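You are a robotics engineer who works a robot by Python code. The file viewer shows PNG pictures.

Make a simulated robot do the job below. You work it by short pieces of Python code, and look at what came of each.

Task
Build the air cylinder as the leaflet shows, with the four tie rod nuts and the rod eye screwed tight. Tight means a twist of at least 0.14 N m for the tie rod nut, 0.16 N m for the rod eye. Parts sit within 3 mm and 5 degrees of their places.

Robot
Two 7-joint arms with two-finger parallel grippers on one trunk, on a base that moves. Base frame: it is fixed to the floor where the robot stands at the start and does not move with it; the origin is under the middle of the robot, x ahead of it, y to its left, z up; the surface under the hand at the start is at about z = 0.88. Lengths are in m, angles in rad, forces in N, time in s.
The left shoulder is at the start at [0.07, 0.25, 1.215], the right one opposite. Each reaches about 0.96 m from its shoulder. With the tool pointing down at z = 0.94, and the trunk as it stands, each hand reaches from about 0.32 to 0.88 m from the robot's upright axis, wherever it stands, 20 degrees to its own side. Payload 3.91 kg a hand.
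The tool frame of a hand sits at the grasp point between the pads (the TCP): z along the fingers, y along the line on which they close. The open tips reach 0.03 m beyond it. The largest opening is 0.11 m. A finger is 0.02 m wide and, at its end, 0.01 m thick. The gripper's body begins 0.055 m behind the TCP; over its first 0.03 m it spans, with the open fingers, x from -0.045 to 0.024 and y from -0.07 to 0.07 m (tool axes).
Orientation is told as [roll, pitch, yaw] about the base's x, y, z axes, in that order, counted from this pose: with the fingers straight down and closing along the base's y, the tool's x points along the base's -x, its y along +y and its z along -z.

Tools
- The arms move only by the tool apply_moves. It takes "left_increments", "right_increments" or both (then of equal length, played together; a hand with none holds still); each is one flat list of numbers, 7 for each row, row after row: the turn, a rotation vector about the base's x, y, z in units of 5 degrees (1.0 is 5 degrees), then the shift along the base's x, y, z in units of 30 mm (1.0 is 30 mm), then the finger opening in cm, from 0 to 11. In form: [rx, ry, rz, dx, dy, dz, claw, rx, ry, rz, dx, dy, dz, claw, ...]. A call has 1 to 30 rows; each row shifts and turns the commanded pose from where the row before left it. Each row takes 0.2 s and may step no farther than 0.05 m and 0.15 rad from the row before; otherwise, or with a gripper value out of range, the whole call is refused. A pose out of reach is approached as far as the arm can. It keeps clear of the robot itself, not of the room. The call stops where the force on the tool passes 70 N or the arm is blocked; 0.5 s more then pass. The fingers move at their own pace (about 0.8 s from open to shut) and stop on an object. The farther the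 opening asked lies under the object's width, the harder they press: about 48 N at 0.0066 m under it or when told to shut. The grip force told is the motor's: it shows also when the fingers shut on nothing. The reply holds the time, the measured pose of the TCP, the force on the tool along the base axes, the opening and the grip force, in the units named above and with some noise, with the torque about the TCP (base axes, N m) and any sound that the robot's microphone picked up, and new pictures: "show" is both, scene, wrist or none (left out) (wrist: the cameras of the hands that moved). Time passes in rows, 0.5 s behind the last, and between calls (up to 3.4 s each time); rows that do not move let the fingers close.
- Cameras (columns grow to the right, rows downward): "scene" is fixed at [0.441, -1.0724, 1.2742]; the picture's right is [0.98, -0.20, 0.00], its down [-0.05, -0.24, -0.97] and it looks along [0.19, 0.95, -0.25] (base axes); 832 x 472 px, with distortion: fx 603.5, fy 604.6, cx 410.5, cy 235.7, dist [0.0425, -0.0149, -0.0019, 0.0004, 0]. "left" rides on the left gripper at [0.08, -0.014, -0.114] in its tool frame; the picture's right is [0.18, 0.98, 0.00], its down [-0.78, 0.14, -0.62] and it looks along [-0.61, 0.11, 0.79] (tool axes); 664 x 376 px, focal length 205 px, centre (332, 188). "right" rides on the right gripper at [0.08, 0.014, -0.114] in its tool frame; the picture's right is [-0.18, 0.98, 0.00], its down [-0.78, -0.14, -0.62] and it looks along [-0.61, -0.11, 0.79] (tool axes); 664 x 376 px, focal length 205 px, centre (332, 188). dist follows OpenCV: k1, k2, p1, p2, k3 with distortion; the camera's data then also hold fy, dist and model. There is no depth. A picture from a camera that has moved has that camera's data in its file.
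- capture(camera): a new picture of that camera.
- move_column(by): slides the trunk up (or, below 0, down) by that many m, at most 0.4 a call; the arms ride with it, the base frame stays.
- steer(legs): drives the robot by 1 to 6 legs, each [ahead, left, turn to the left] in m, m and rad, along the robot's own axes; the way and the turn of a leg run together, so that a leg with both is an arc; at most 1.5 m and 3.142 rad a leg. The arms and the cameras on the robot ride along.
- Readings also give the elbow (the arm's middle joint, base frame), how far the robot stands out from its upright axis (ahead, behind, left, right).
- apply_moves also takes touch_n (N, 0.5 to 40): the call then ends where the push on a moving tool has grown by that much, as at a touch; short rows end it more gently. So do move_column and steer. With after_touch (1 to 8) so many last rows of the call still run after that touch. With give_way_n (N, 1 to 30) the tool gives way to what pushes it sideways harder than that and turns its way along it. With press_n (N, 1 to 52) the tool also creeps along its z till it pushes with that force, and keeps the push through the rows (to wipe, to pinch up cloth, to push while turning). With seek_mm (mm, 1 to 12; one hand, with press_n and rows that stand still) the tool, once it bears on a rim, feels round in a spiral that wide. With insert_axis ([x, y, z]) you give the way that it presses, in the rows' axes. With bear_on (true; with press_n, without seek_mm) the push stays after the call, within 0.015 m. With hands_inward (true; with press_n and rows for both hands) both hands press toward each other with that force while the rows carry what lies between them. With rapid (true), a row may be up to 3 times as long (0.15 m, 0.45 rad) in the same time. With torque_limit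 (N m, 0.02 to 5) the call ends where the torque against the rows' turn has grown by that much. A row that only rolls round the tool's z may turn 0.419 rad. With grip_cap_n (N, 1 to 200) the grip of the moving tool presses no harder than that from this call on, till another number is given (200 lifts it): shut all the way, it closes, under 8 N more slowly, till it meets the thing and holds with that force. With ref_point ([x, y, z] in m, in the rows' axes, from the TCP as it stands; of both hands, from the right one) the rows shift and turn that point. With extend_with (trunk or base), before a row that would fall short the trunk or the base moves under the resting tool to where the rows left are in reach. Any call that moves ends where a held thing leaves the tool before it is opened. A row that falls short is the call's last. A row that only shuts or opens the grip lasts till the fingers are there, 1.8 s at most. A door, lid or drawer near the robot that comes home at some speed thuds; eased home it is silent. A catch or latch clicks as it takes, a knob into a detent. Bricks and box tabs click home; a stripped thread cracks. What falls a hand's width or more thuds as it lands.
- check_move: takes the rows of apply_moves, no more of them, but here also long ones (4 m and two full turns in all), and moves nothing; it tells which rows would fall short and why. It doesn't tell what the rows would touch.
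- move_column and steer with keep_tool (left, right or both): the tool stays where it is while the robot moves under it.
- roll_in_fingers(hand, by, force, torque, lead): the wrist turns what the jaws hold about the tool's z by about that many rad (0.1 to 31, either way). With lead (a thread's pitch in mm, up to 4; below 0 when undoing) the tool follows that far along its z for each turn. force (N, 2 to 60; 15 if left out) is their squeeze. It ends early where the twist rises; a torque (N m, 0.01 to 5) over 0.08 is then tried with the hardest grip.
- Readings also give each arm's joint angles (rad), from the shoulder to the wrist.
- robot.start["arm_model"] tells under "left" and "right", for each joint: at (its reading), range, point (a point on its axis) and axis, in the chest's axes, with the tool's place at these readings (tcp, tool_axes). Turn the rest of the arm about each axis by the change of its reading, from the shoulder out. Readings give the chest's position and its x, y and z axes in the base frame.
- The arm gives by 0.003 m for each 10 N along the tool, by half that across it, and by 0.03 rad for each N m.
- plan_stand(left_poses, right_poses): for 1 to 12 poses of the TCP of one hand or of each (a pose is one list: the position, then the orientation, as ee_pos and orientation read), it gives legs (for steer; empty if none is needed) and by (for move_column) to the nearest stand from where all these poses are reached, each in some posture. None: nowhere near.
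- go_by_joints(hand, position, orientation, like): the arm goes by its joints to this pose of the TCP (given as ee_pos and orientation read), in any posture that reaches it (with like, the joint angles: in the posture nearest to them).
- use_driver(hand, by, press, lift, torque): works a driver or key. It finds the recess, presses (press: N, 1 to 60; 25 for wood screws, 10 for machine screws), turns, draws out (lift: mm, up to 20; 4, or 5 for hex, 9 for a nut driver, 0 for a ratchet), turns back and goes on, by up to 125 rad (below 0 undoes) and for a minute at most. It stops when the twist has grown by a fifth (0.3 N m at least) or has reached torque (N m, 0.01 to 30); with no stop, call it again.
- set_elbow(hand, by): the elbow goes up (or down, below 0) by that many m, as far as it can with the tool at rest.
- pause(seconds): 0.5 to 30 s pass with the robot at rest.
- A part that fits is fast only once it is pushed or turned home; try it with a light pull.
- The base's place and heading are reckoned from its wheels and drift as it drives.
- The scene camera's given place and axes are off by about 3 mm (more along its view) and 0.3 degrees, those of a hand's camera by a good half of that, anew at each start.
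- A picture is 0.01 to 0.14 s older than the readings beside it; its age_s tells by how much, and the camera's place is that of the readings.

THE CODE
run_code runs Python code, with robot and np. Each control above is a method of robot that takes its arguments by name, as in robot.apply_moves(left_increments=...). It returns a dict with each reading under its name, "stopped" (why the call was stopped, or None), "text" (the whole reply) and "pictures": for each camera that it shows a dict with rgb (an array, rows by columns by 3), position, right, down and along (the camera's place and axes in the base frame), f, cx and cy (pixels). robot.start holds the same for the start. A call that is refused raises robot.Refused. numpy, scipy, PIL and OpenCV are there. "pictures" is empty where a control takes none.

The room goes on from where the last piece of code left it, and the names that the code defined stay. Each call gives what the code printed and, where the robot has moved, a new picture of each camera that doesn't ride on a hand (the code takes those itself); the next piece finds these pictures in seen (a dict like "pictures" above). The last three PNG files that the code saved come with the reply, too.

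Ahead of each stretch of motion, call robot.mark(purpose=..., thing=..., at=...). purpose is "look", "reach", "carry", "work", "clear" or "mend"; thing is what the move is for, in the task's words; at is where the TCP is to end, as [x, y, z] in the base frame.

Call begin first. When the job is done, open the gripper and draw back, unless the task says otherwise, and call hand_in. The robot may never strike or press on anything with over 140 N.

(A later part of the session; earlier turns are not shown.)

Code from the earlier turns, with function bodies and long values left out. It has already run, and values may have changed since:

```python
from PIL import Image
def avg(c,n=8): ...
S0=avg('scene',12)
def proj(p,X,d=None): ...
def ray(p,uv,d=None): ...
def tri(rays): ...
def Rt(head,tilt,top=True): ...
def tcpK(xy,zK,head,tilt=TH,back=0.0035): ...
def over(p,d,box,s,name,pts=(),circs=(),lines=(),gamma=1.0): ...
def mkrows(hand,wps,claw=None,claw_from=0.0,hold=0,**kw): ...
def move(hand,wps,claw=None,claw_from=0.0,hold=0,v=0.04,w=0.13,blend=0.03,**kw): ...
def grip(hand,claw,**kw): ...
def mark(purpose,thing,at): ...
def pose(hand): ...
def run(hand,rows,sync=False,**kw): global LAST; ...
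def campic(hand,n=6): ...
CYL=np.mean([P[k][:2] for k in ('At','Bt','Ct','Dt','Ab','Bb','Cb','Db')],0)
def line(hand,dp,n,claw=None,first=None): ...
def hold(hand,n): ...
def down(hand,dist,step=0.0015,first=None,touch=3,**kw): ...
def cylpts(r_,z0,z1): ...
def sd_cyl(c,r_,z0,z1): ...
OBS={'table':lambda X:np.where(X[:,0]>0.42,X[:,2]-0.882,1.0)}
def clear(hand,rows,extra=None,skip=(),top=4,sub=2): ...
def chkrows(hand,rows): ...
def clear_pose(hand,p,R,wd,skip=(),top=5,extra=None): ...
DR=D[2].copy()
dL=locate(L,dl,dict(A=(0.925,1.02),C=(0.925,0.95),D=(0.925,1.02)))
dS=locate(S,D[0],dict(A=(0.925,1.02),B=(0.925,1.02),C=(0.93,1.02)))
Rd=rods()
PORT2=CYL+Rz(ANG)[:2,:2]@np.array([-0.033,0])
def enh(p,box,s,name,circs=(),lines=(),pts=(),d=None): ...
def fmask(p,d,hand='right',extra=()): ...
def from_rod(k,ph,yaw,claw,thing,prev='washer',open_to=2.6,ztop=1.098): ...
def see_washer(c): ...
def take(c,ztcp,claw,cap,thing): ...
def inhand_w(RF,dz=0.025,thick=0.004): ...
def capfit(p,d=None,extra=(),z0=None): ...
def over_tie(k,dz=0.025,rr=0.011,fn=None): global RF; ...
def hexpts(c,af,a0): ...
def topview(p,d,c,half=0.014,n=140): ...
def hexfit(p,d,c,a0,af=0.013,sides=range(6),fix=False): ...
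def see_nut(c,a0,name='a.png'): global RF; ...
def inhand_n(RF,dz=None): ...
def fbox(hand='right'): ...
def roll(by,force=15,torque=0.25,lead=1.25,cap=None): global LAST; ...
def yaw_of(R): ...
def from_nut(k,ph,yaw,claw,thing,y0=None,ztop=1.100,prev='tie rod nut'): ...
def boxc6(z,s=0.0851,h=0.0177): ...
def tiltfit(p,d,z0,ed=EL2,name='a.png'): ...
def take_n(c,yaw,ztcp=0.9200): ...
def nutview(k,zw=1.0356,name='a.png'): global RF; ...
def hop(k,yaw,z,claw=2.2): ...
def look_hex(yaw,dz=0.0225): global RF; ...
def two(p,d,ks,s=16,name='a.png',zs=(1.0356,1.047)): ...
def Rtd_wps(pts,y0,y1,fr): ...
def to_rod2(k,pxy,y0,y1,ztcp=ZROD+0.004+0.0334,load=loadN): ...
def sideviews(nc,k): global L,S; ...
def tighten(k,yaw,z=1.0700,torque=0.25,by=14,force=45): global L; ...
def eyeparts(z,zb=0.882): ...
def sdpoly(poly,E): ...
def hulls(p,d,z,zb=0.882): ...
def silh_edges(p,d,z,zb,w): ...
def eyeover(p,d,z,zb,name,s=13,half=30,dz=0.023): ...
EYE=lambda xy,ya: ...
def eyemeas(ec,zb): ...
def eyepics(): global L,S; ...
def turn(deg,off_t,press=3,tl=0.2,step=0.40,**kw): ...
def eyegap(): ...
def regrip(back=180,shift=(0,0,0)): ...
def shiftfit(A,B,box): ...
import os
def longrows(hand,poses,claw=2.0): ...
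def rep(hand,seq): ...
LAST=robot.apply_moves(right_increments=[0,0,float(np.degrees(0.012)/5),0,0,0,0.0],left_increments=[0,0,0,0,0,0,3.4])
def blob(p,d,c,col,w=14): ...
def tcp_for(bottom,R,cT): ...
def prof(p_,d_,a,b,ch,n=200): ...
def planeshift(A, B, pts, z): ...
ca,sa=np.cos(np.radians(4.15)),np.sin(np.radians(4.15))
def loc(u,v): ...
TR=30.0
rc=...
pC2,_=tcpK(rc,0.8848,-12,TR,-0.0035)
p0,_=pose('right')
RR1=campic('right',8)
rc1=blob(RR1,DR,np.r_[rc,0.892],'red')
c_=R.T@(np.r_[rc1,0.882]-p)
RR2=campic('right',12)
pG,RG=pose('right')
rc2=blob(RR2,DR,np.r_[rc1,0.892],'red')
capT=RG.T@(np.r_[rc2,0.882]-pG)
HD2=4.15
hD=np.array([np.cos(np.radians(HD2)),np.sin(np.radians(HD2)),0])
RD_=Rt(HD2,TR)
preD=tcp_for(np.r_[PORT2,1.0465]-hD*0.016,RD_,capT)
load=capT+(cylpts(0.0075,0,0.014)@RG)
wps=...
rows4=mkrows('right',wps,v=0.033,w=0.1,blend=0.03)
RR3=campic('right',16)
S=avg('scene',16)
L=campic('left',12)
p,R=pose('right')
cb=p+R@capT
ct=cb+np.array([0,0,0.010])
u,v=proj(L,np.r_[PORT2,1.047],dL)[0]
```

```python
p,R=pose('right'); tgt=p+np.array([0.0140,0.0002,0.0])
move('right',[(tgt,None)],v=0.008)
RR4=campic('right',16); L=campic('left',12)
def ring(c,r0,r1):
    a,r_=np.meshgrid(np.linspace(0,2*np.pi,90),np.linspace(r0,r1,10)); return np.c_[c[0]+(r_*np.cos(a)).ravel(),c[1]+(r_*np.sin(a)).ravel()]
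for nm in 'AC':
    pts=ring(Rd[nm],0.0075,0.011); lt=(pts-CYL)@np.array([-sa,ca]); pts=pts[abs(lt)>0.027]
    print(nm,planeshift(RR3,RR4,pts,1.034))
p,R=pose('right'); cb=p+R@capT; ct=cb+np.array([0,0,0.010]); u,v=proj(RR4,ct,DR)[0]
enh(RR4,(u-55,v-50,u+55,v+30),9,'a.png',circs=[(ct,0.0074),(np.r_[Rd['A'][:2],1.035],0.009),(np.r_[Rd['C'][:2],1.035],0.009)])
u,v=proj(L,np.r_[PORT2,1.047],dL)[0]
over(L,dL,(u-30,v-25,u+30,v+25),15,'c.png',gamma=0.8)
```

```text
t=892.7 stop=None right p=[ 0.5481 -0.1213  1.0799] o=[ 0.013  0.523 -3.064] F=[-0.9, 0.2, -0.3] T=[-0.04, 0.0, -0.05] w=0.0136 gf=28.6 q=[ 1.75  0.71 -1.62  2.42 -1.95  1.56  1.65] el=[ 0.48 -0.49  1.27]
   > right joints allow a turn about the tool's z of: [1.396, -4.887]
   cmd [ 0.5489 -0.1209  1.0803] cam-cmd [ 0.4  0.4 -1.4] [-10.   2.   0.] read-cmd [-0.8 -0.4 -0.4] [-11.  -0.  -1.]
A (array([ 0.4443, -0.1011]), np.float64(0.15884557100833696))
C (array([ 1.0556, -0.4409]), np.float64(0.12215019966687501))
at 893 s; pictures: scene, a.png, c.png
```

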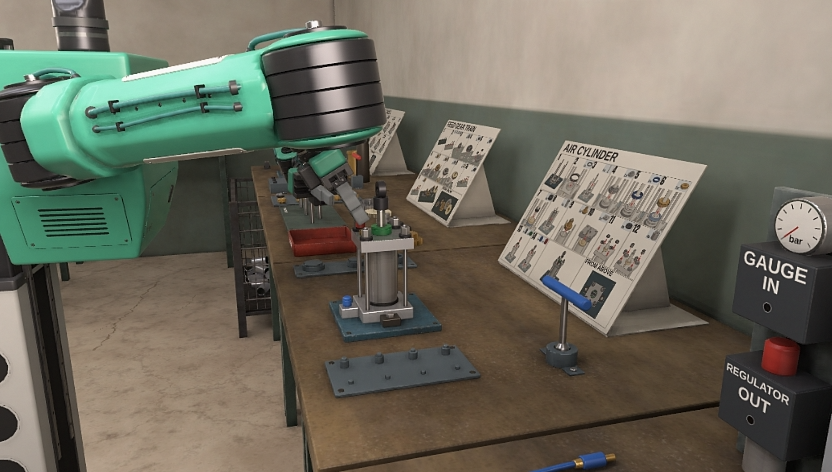

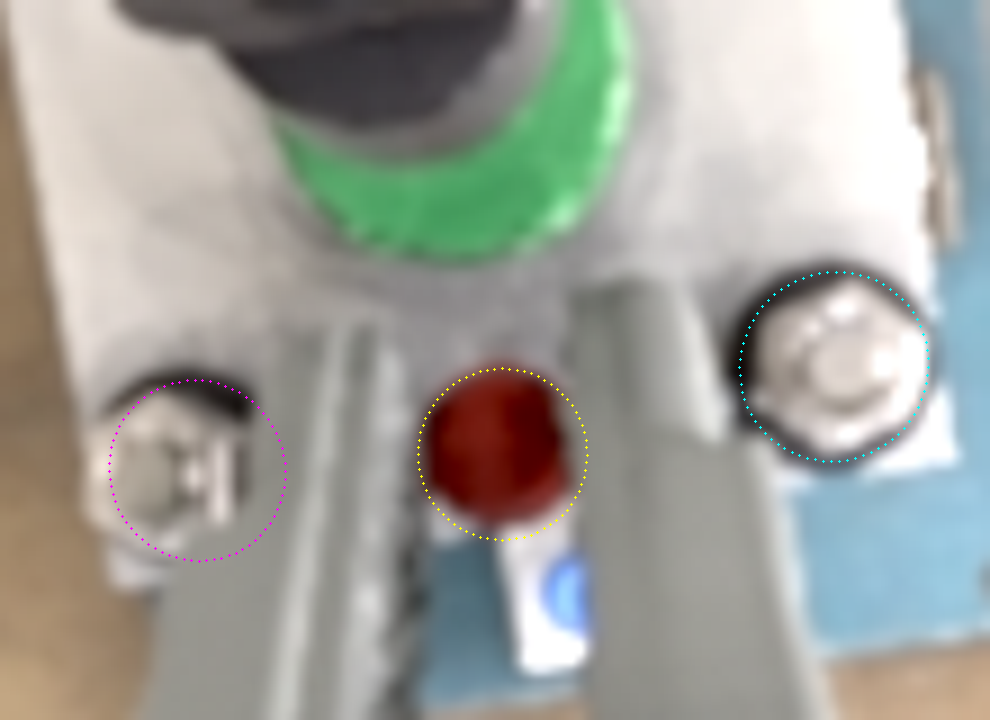

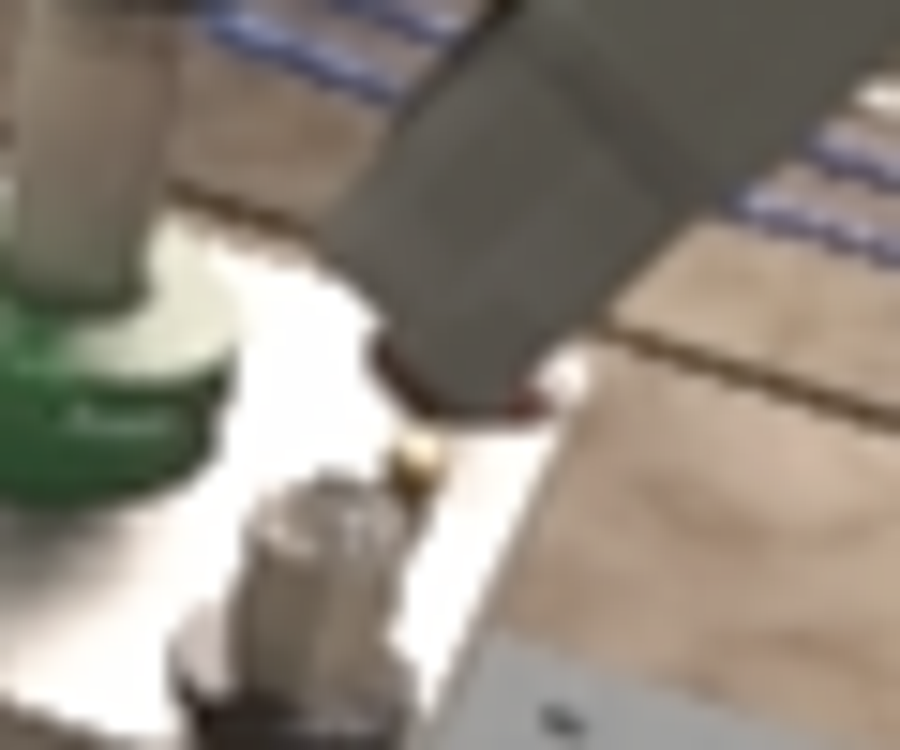

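```python
p,R=pose('right'); mark('work','red cap',p+np.array([0,0,-0.0145]))
down('right',0.0115,step=0.0015,first=[-0.0002,0.0001,0],touch=6)
print([l for l in LAST['text'].split('\n') if 'heard' in l or 'stopp' in l or 'mean' in l])
if not LAST['stopped']:
    down('right',0.015,step=0.001,touch=20)
    print([l for l in LAST['text'].split('\n') if 'heard' in l or 'stopp' in l or 'mean' in l])
RR5=campic('right',12); L=campic('left',12); S=avg('scene',12)
p,R=pose('right'); cb=p+R@capT; print(cb); ct=cb+np.array([0,0,0.010]); u,v=proj(RR5,ct,DR)[0]
enh(RR5,(u-55,v-50,u+55,v+30),9,'a.png',circs=[(ct,0.0074)])
over(S,dS,(335,195,395,250),15,'b.png',gamma=0.7)
u,v=proj(L,np.r_[PORT2,1.047],dL)[0]
over(L,dL,(u-30,v-25,u+30,v+25),15,'c.png',gamma=0.8)
```

```text
t=895.0 stop=None right p=[ 0.5476 -0.1194  1.0683] o=[ 0.011  0.527 -3.063] F=[2.5, 1.4, 0.4] T=[0.04, -0.05, 0.04] w=0.0136 gf=29.0 q=[ 1.73  0.7  -1.64  2.43 -1.99  1.56  1.66] el=[ 0.48 -0.49  1.26]
   > right joints allow a turn about the tool's z of: [1.571, -4.887]
   cmd [ 0.5487 -0.1208  1.0688] cam-cmd [ 0.1  2.8 -1. ] [-7. -3. -2.] read-cmd [-1.1  1.4 -0.5] [-9. -4.  1.]
   went down 11.5 mm; cmd [ 0.5487 -0.1208  1.0688]
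[]
t=898.1 stop=stopped in row 13 (right hand): the force on the tool changed by as much as was asked; the commanded pose now lies on the row's line, as far along as the tool got right p=[ 0.5485 -0.1189  1.0634] o=[ 0.003  0.533 -3.071] F=[0.7, 1.8, -0.1] T=[0.11, -0.01, 0.02] w=0.0136 gf=28.6 q=[ 1.72  0.7  -1.64  2.43 -2.01  1.55  1.67] el=[ 0.48 -0.49  1.25]
   > right joints allow a turn about the tool's z of: [1.571, -5.061]
   > heard: snap
   > stopped in row 13 (right hand): the force on the tool changed by as much as was asked; the commanded pose now lies on the row's line, as far along as the tool got
   cmd [ 0.5487 -0.1208  1.0538] cam-cmd [ 1.4  1.8 10.3] [-2. -9. -3.] read-cmd [-0.2  1.9  9.6] [ -2. -10.  -3.]
   resynced [ 0.5493 -0.119   1.0637]
   went down 5.0 mm; cmd [ 0.5487 -0.1208  1.0637]
['heard: snap', "stopped in row 13 (right hand): the force on the tool changed by as much as was asked; the commanded pose now lies on the row's line, as far along as the tool got"]
[ 0.5595 -0.1202  1.03  ]
at 898 s; pictures: scene, a.png, b.png, c.png
```

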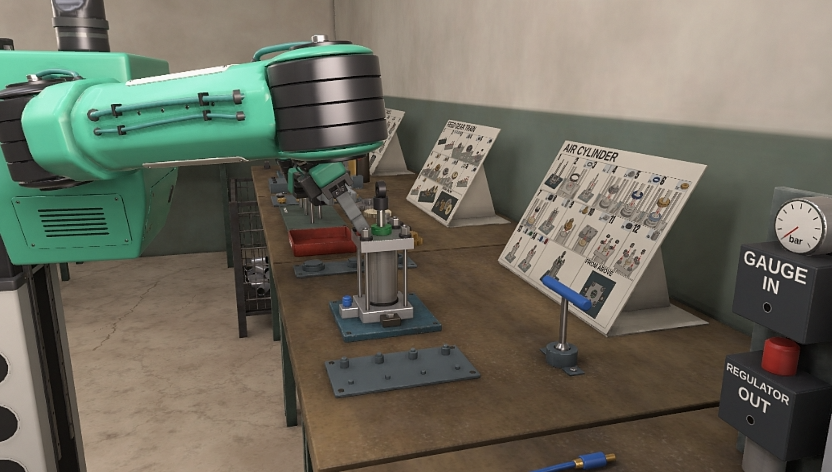

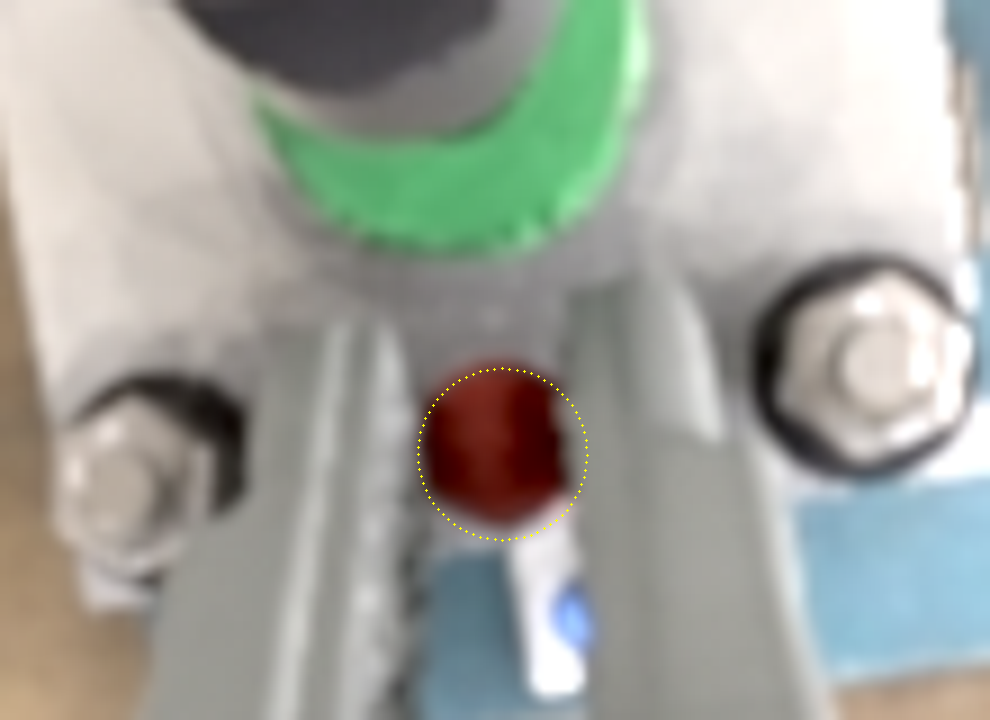

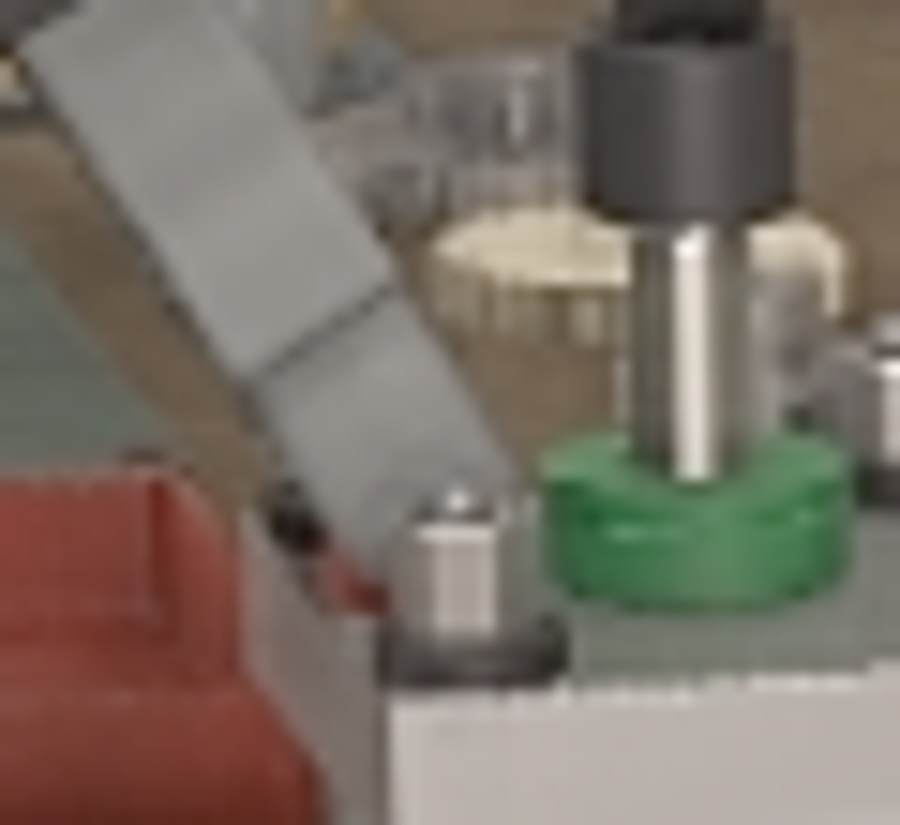

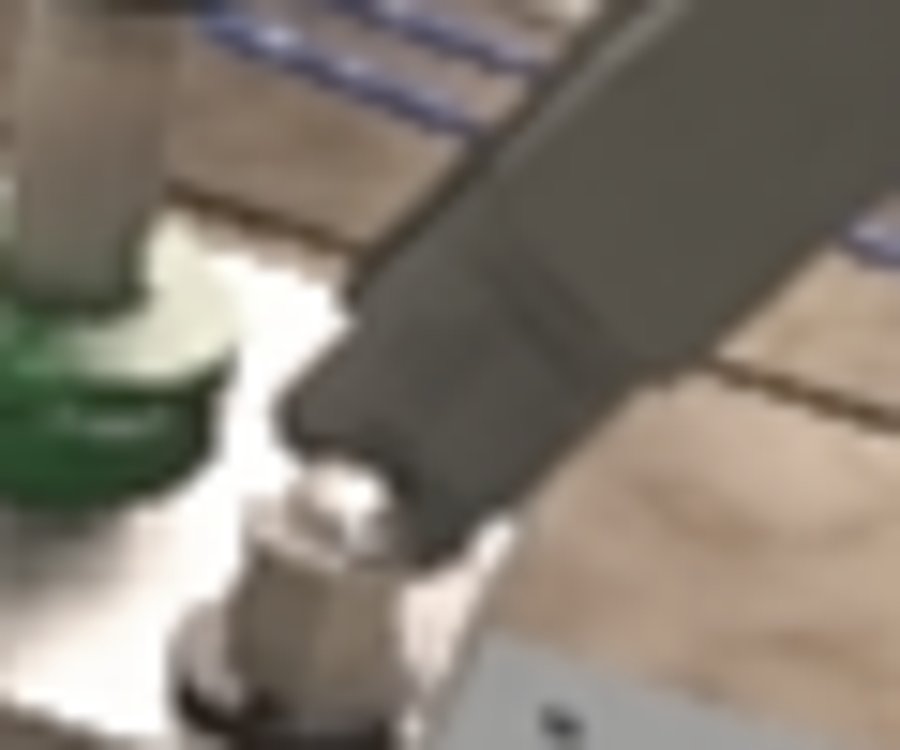

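```python
run('right',np.concatenate([line('right',[0,0,0.002],2),hold('right',2)]))
print([l for l in LAST['text'].split('\n') if 'heard' in l or 'stopp' in l or 'mean' in l])
p0,R0_=pose('right')
OBS['rcap']=sd_cyl(PORT2,0.0072,1.0316,1.046)
pend=np.array([0.56,-0.27,1.15]); Rend=Rt(0,20)
wps=[(p0+np.array([-0.006,0,0.028]),R0_),(np.array([0.542,-0.16,1.125]),Rt(2,25)),(pend,Rend)]
rows5=mkrows('right',wps,claw=1.85,v=0.025,w=0.1,blend=0.015)
clear('right',rows5,skip=('table',),top=6); chkrows('right',rows5)
```

```text
t=898.9 stop=None right p=[ 0.5489 -0.119   1.0635] o=[ 0.005  0.518 -3.069] F=[2.7, 5.1, -6.0] T=[0.15, -0.04, 0.03] w=0.0136 gf=28.5 q=[ 1.72  0.71 -1.64  2.43 -2.    1.55  1.66] el=[ 0.48 -0.49  1.25]
   > right joints allow a turn about the tool's z of: [1.571, -4.887]
   cmd [ 0.5487 -0.1208  1.0657] cam-cmd [ 1.4  1.9 -0.2] [-6.  2. -3.] read-cmd [ 0.2  1.8 -2.2] [-5.  5. -2.]
['left_mean force: [-0.4, -0.21, -0.46]', 'right_mean force: [3.22, 3.72, -6.5]']
clearance: [(('tip', 'rcap'), np.float64(2.6), 0), (('tip', 'nutA'), np.float64(3.4), 0), (('tip', 'nutC'), np.float64(4.2), 0), (('tip', 'washA'), np.float64(5.3), 0), (('tip', 'washC'), np.float64(5.8), 0), (('tip', 'tieA'), np.float64(7.2), 0)] of 10
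every row is in reach
at 899 s; pictures: scene
```

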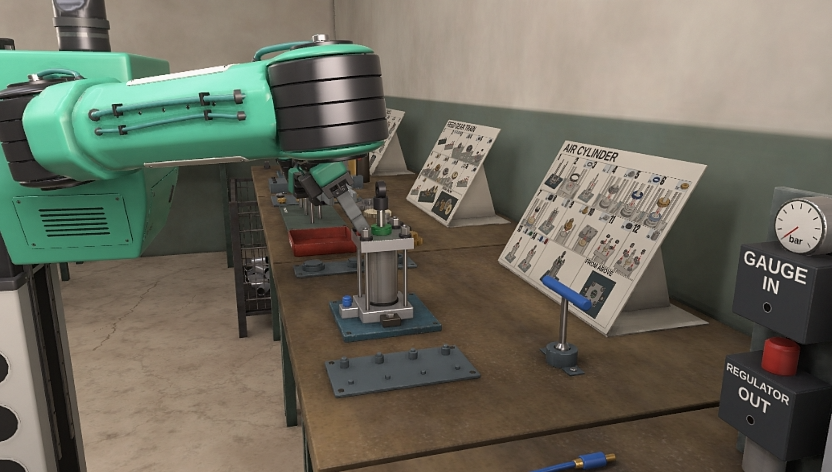

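```python
pend=np.array([0.57,-0.30,1.21]); Rend=Rt(-5,12)
mark('clear','red cap',pend)
run('right',np.array([[0,0,0,0.0005/0.03,0.0007/0.03,-0.0014/0.03,0.0],[0,0,0,0,0,0,1.85]]))
print('opening',LAST['right_grip_width'])
p0,R0_=pose('right')
wps=[(p0+np.array([-0.006,0,0.032]),R0_),(np.array([0.542,-0.165,1.135]),Rt(2,24)),(pend,Rend)]
rows5=mkrows('right',wps,v=0.025,w=0.1,blend=0.012); rows5[5:,6]=5.0
clear('right',rows5,skip=('table',),top=4)
t=robot.check_move(right_increments=[float(x) for x in rows5.ravel()])['text']; print(t)
if LAST['right_grip_width']>0.0165 and 'every row' in t:
    run('right',rows5)
S=avg('scene',24); L=campic('left',16); RZ=campic('right',16)
over(S,dS,(315,170,455,350),6,'a.png',gamma=0.8)
u,v=proj(L,np.r_[CYL,1.03],dL)[0]
over(L,dL,(u-70,v-75,u+70,v+110),6,'b.png',gamma=0.9)
Image.fromarray(RZ['rgb']).resize((1328,752),Image.BICUBIC).save('c.png')
```

```text
t=899.8 stop=None right p=[ 0.548  -0.1198  1.0655] o=[ 0.006  0.523 -3.064] F=[0.1, -0.8, 0.5] T=[-0.02, 0.0, 0.0] w=0.0187 gf=0.0 q=[ 1.72  0.7  -1.64  2.43 -2.    1.56  1.66] el=[ 0.48 -0.5   1.25]
   > right joints allow a turn about the tool's z of: [1.571, -5.061]
   cmd [ 0.5492 -0.1201  1.0643] cam-cmd [-1.4  1.4  1.5] [-3. -0. -1.] read-cmd [-1.2  0.3  1.2] [-5.  0.  2.]
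opening 0.0187
clearance: [(('tip', 'rcap'), np.float64(2.9), 0), (('tip', 'nutC'), np.float64(3.5), 0), (('tip', 'nutA'), np.float64(3.9), 0), (('tip', 'washC'), np.float64(4.3), 0)] of 12
every row is in reach
t=903.4 stop=None right p=[ 0.5702 -0.3002  1.212 ] o=[0.006 0.21  3.061] F=[0.0, 1.2, -0.2] T=[0.0, -0.01, -0.01] w=0.0499 gf=0.1 q=[ 1.95  1.11 -1.44  2.13 -1.37  1.79  1.13] el=[ 0.35 -0.6   1.28]
   > right joints allow a turn about the tool's z of: [1.92, -4.014]
   cmd [ 0.57 -0.3   1.21] cam-cmd [0.8 2.1 1. ] [-7.  1.  5.] read-cmd [ 0.2 -0.2  2. ] [-6. -0.  5.]
at 903 s; pictures: scene, a.png, b.png, c.png
```

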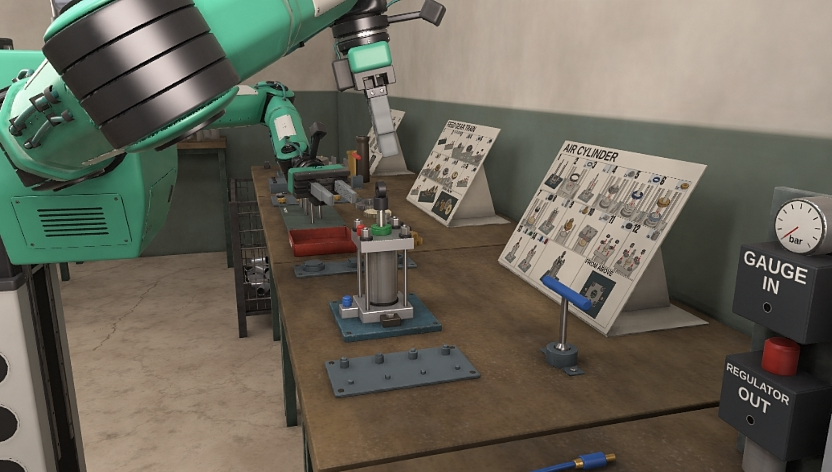

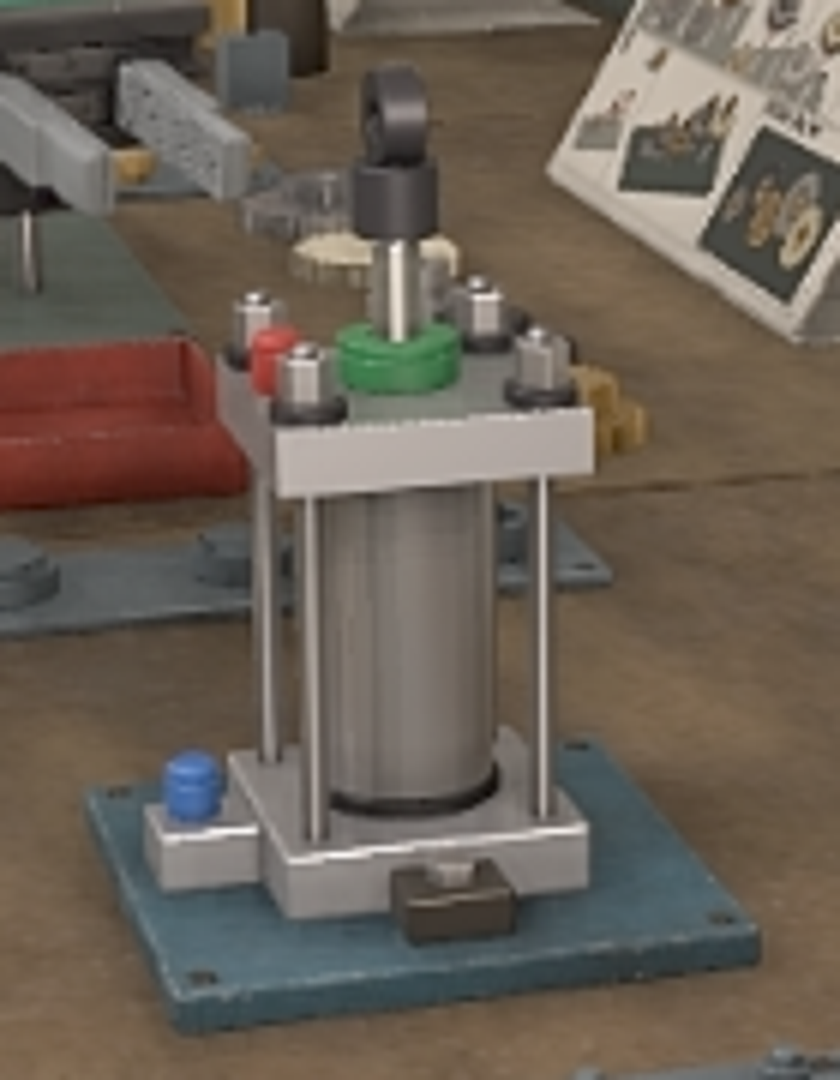

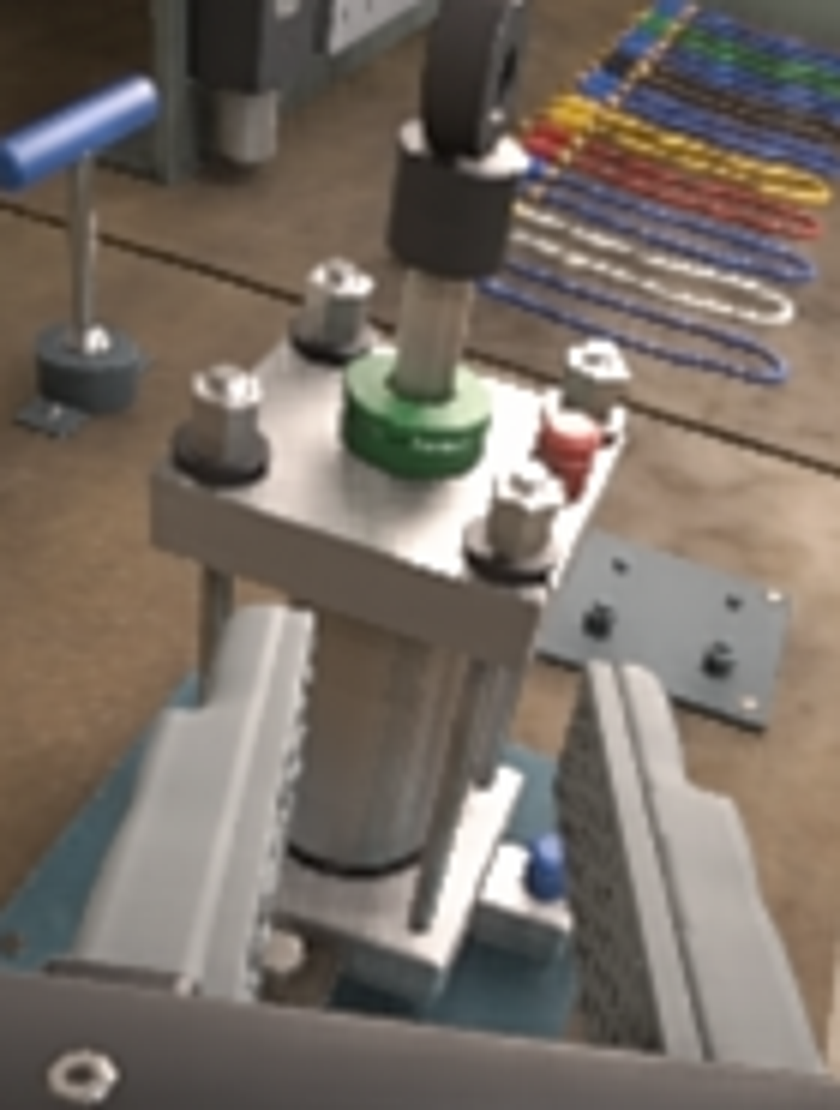

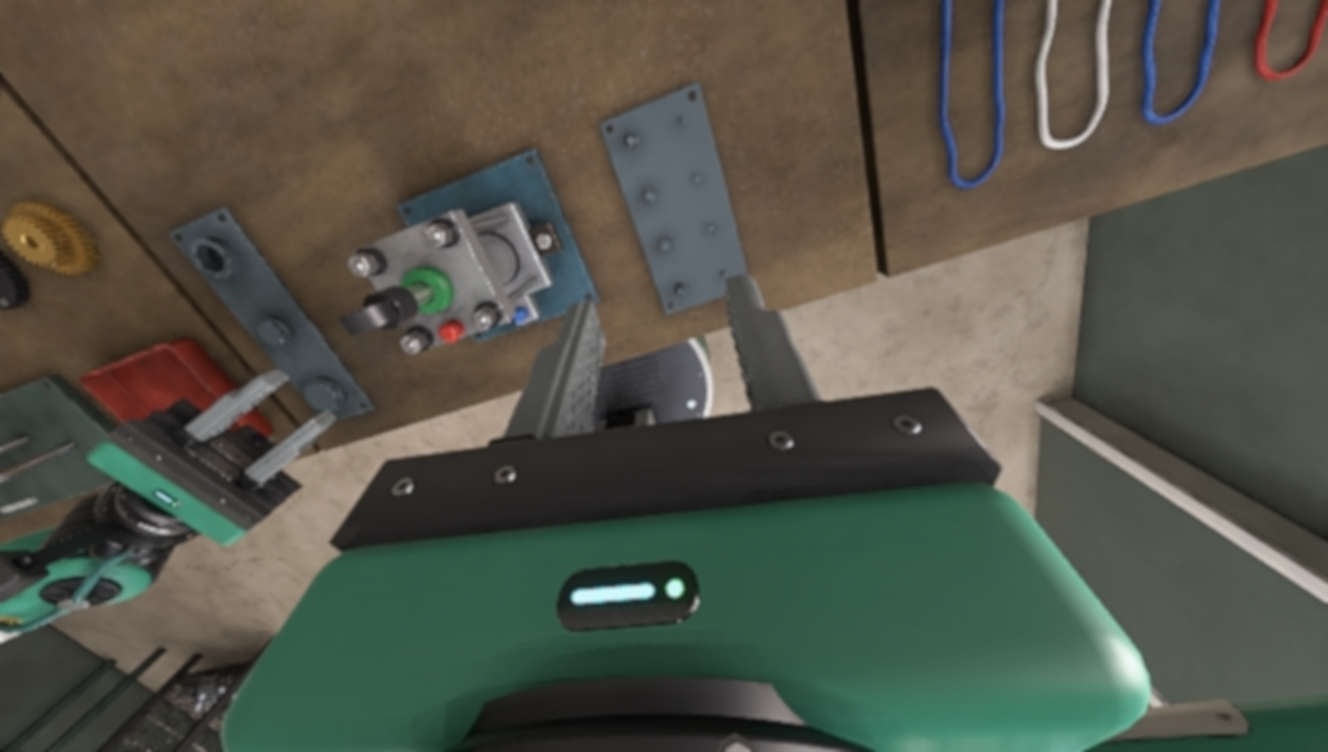

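View leaf.png

```text
The path leaf.png is not an absolute path, it should start with `/`. Maybe you meant /leaf.png?
```

```python
print(os.getcwd())
a=over(S0,dS,(230,150,730,472),2,None); b=over(S,dS,(230,150,730,472),2,None)
im=Image.new('RGB',(a.width,a.height*2)); im.paste(a,(0,0)); im.paste(b,(0,a.height)); im.save('a.png')
Image.fromarray(L['rgb']).resize((1660,940),Image.BICUBIC).save('b.png')
Image.open('leaf.png').save('c.png')
print('blue cap',tri([ray(S,(315+192/6,170+765/6),dS),ray(RZ,(521/2,316/2),DR)]))
print('red cap',tri([ray(S,(315+278/6,170+338/6),dS),ray(RZ,(450/2,331/2),DR)]))
```

```text
/workdir/runs/start0
blue cap [ 0.5351 -0.1238  0.9273]
red cap [ 0.5622 -0.1217  1.046 ]
at 903 s; pictures: a.png, b.png, c.png
```

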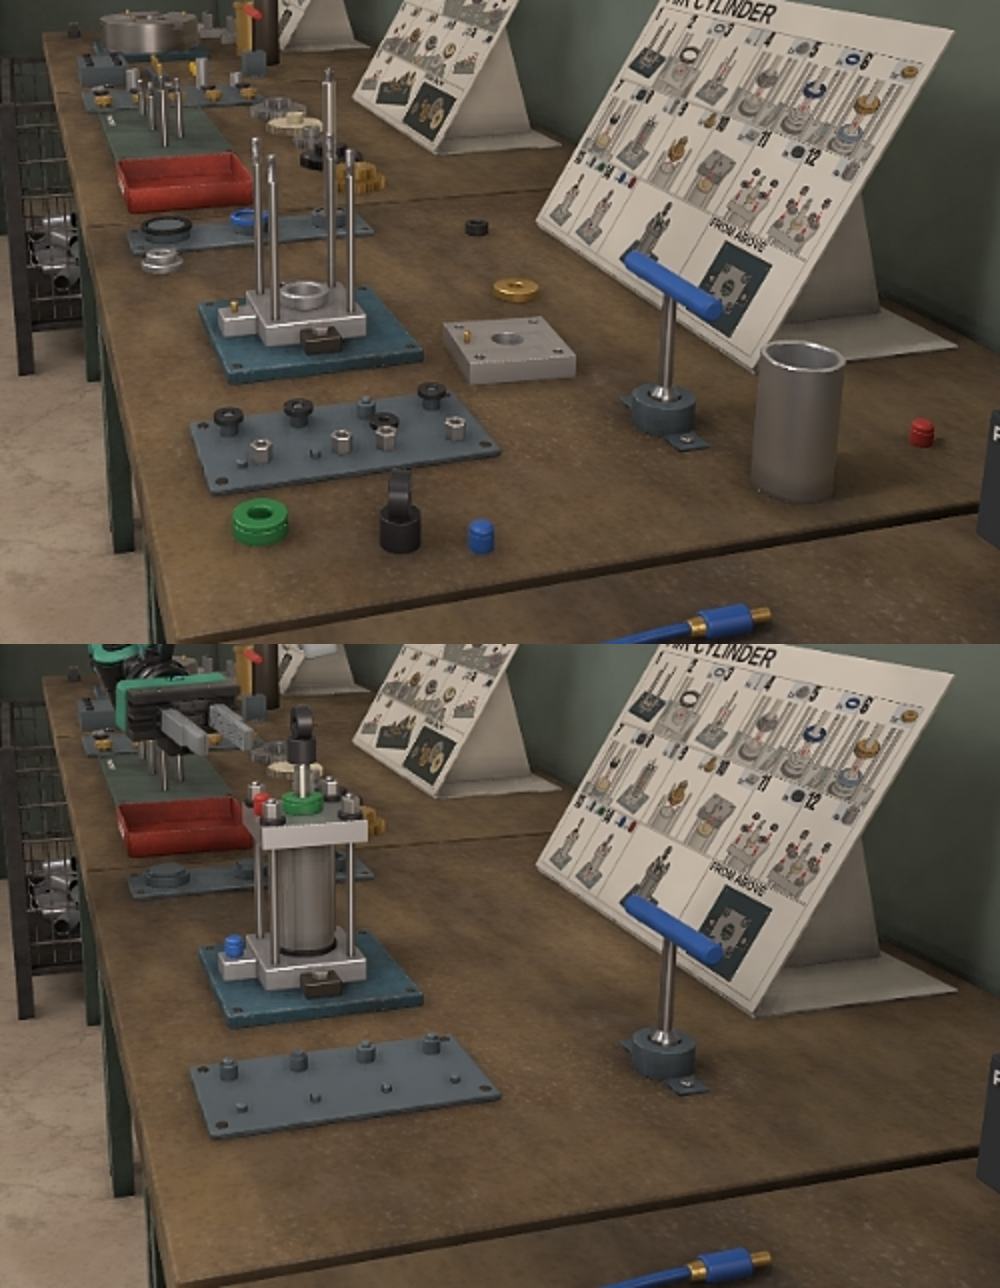

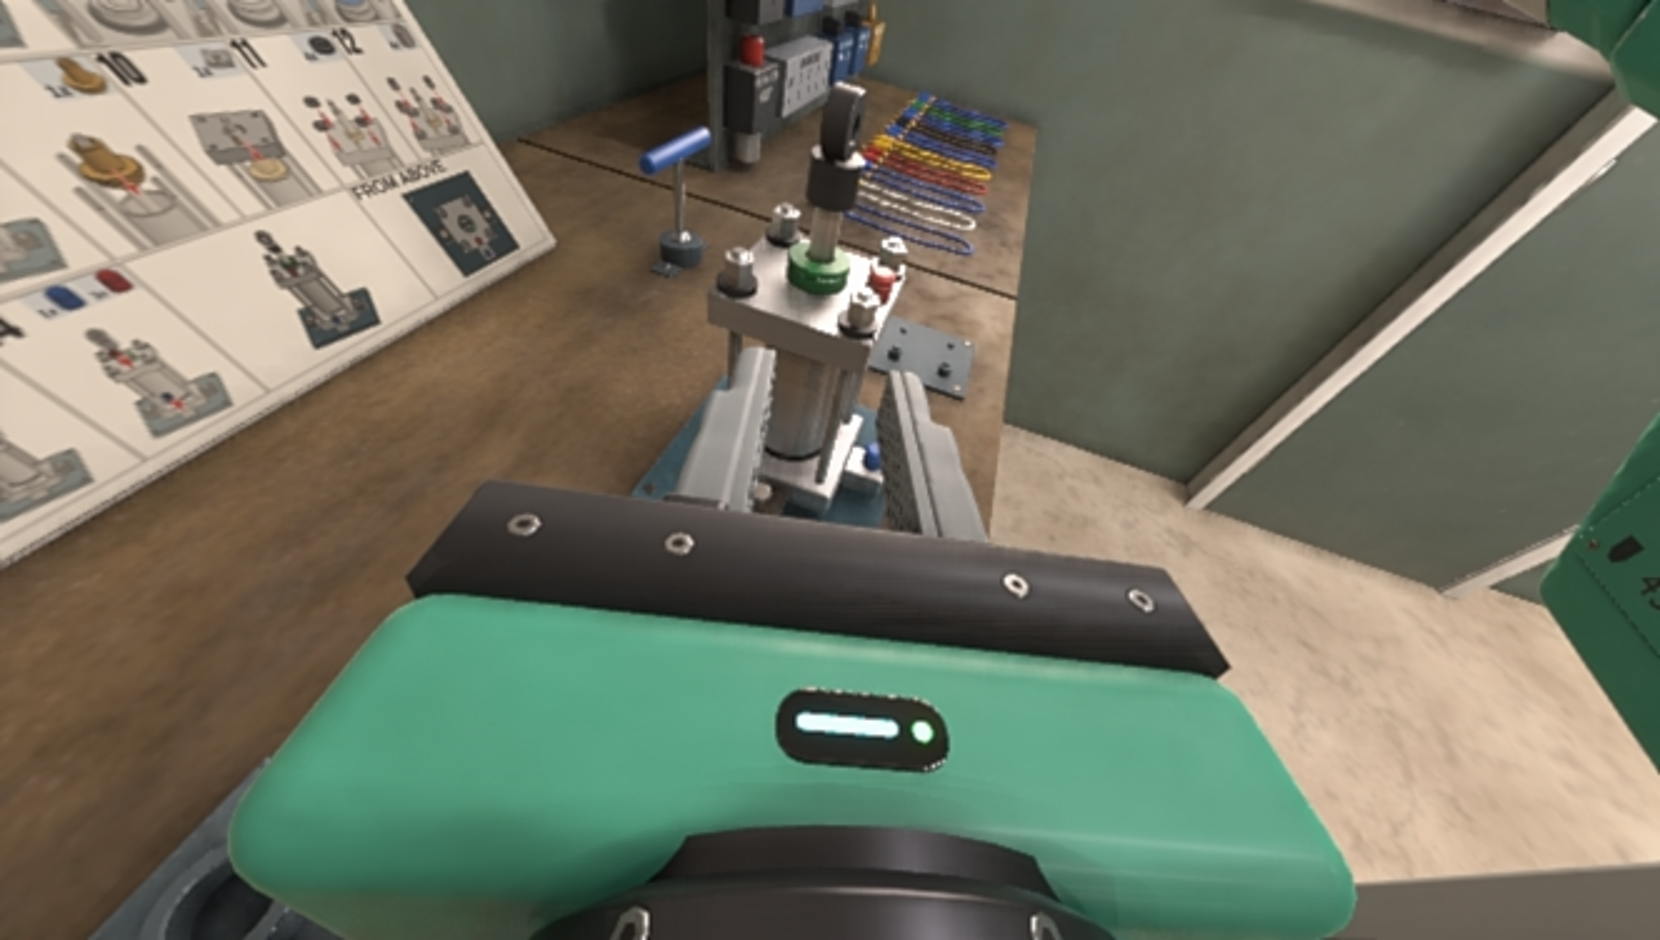

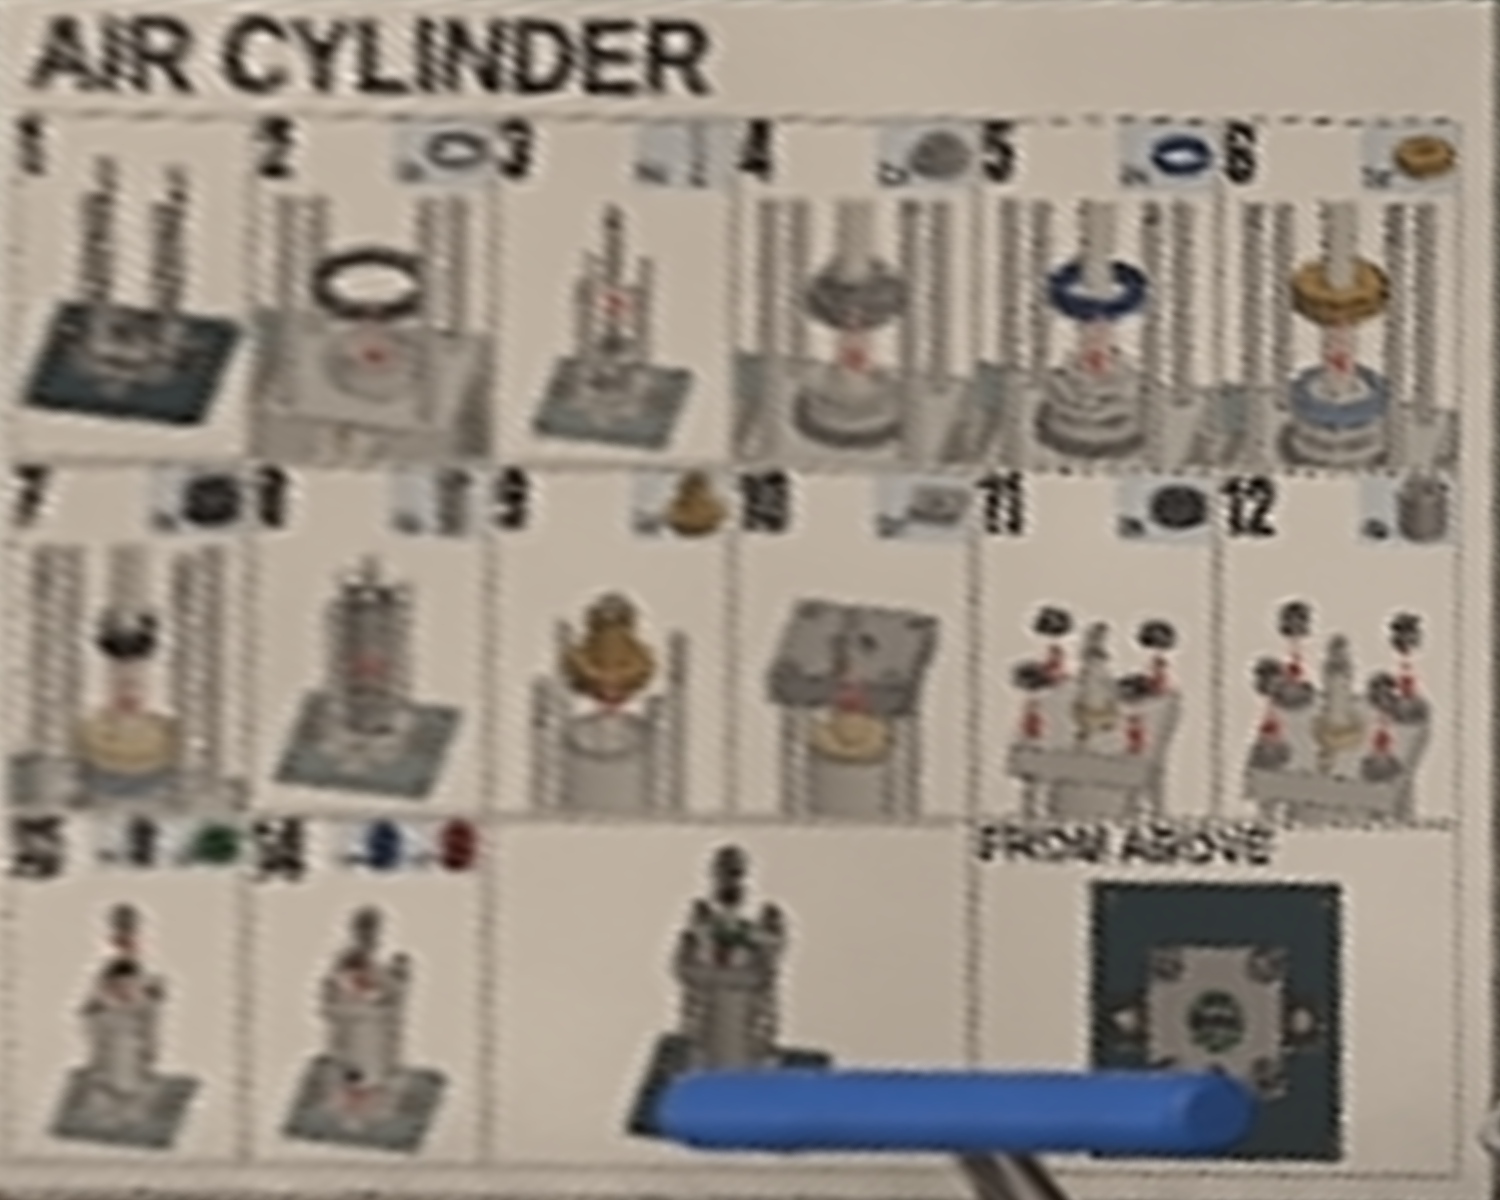

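Request:
hand_in()

```text
Handed in.
```

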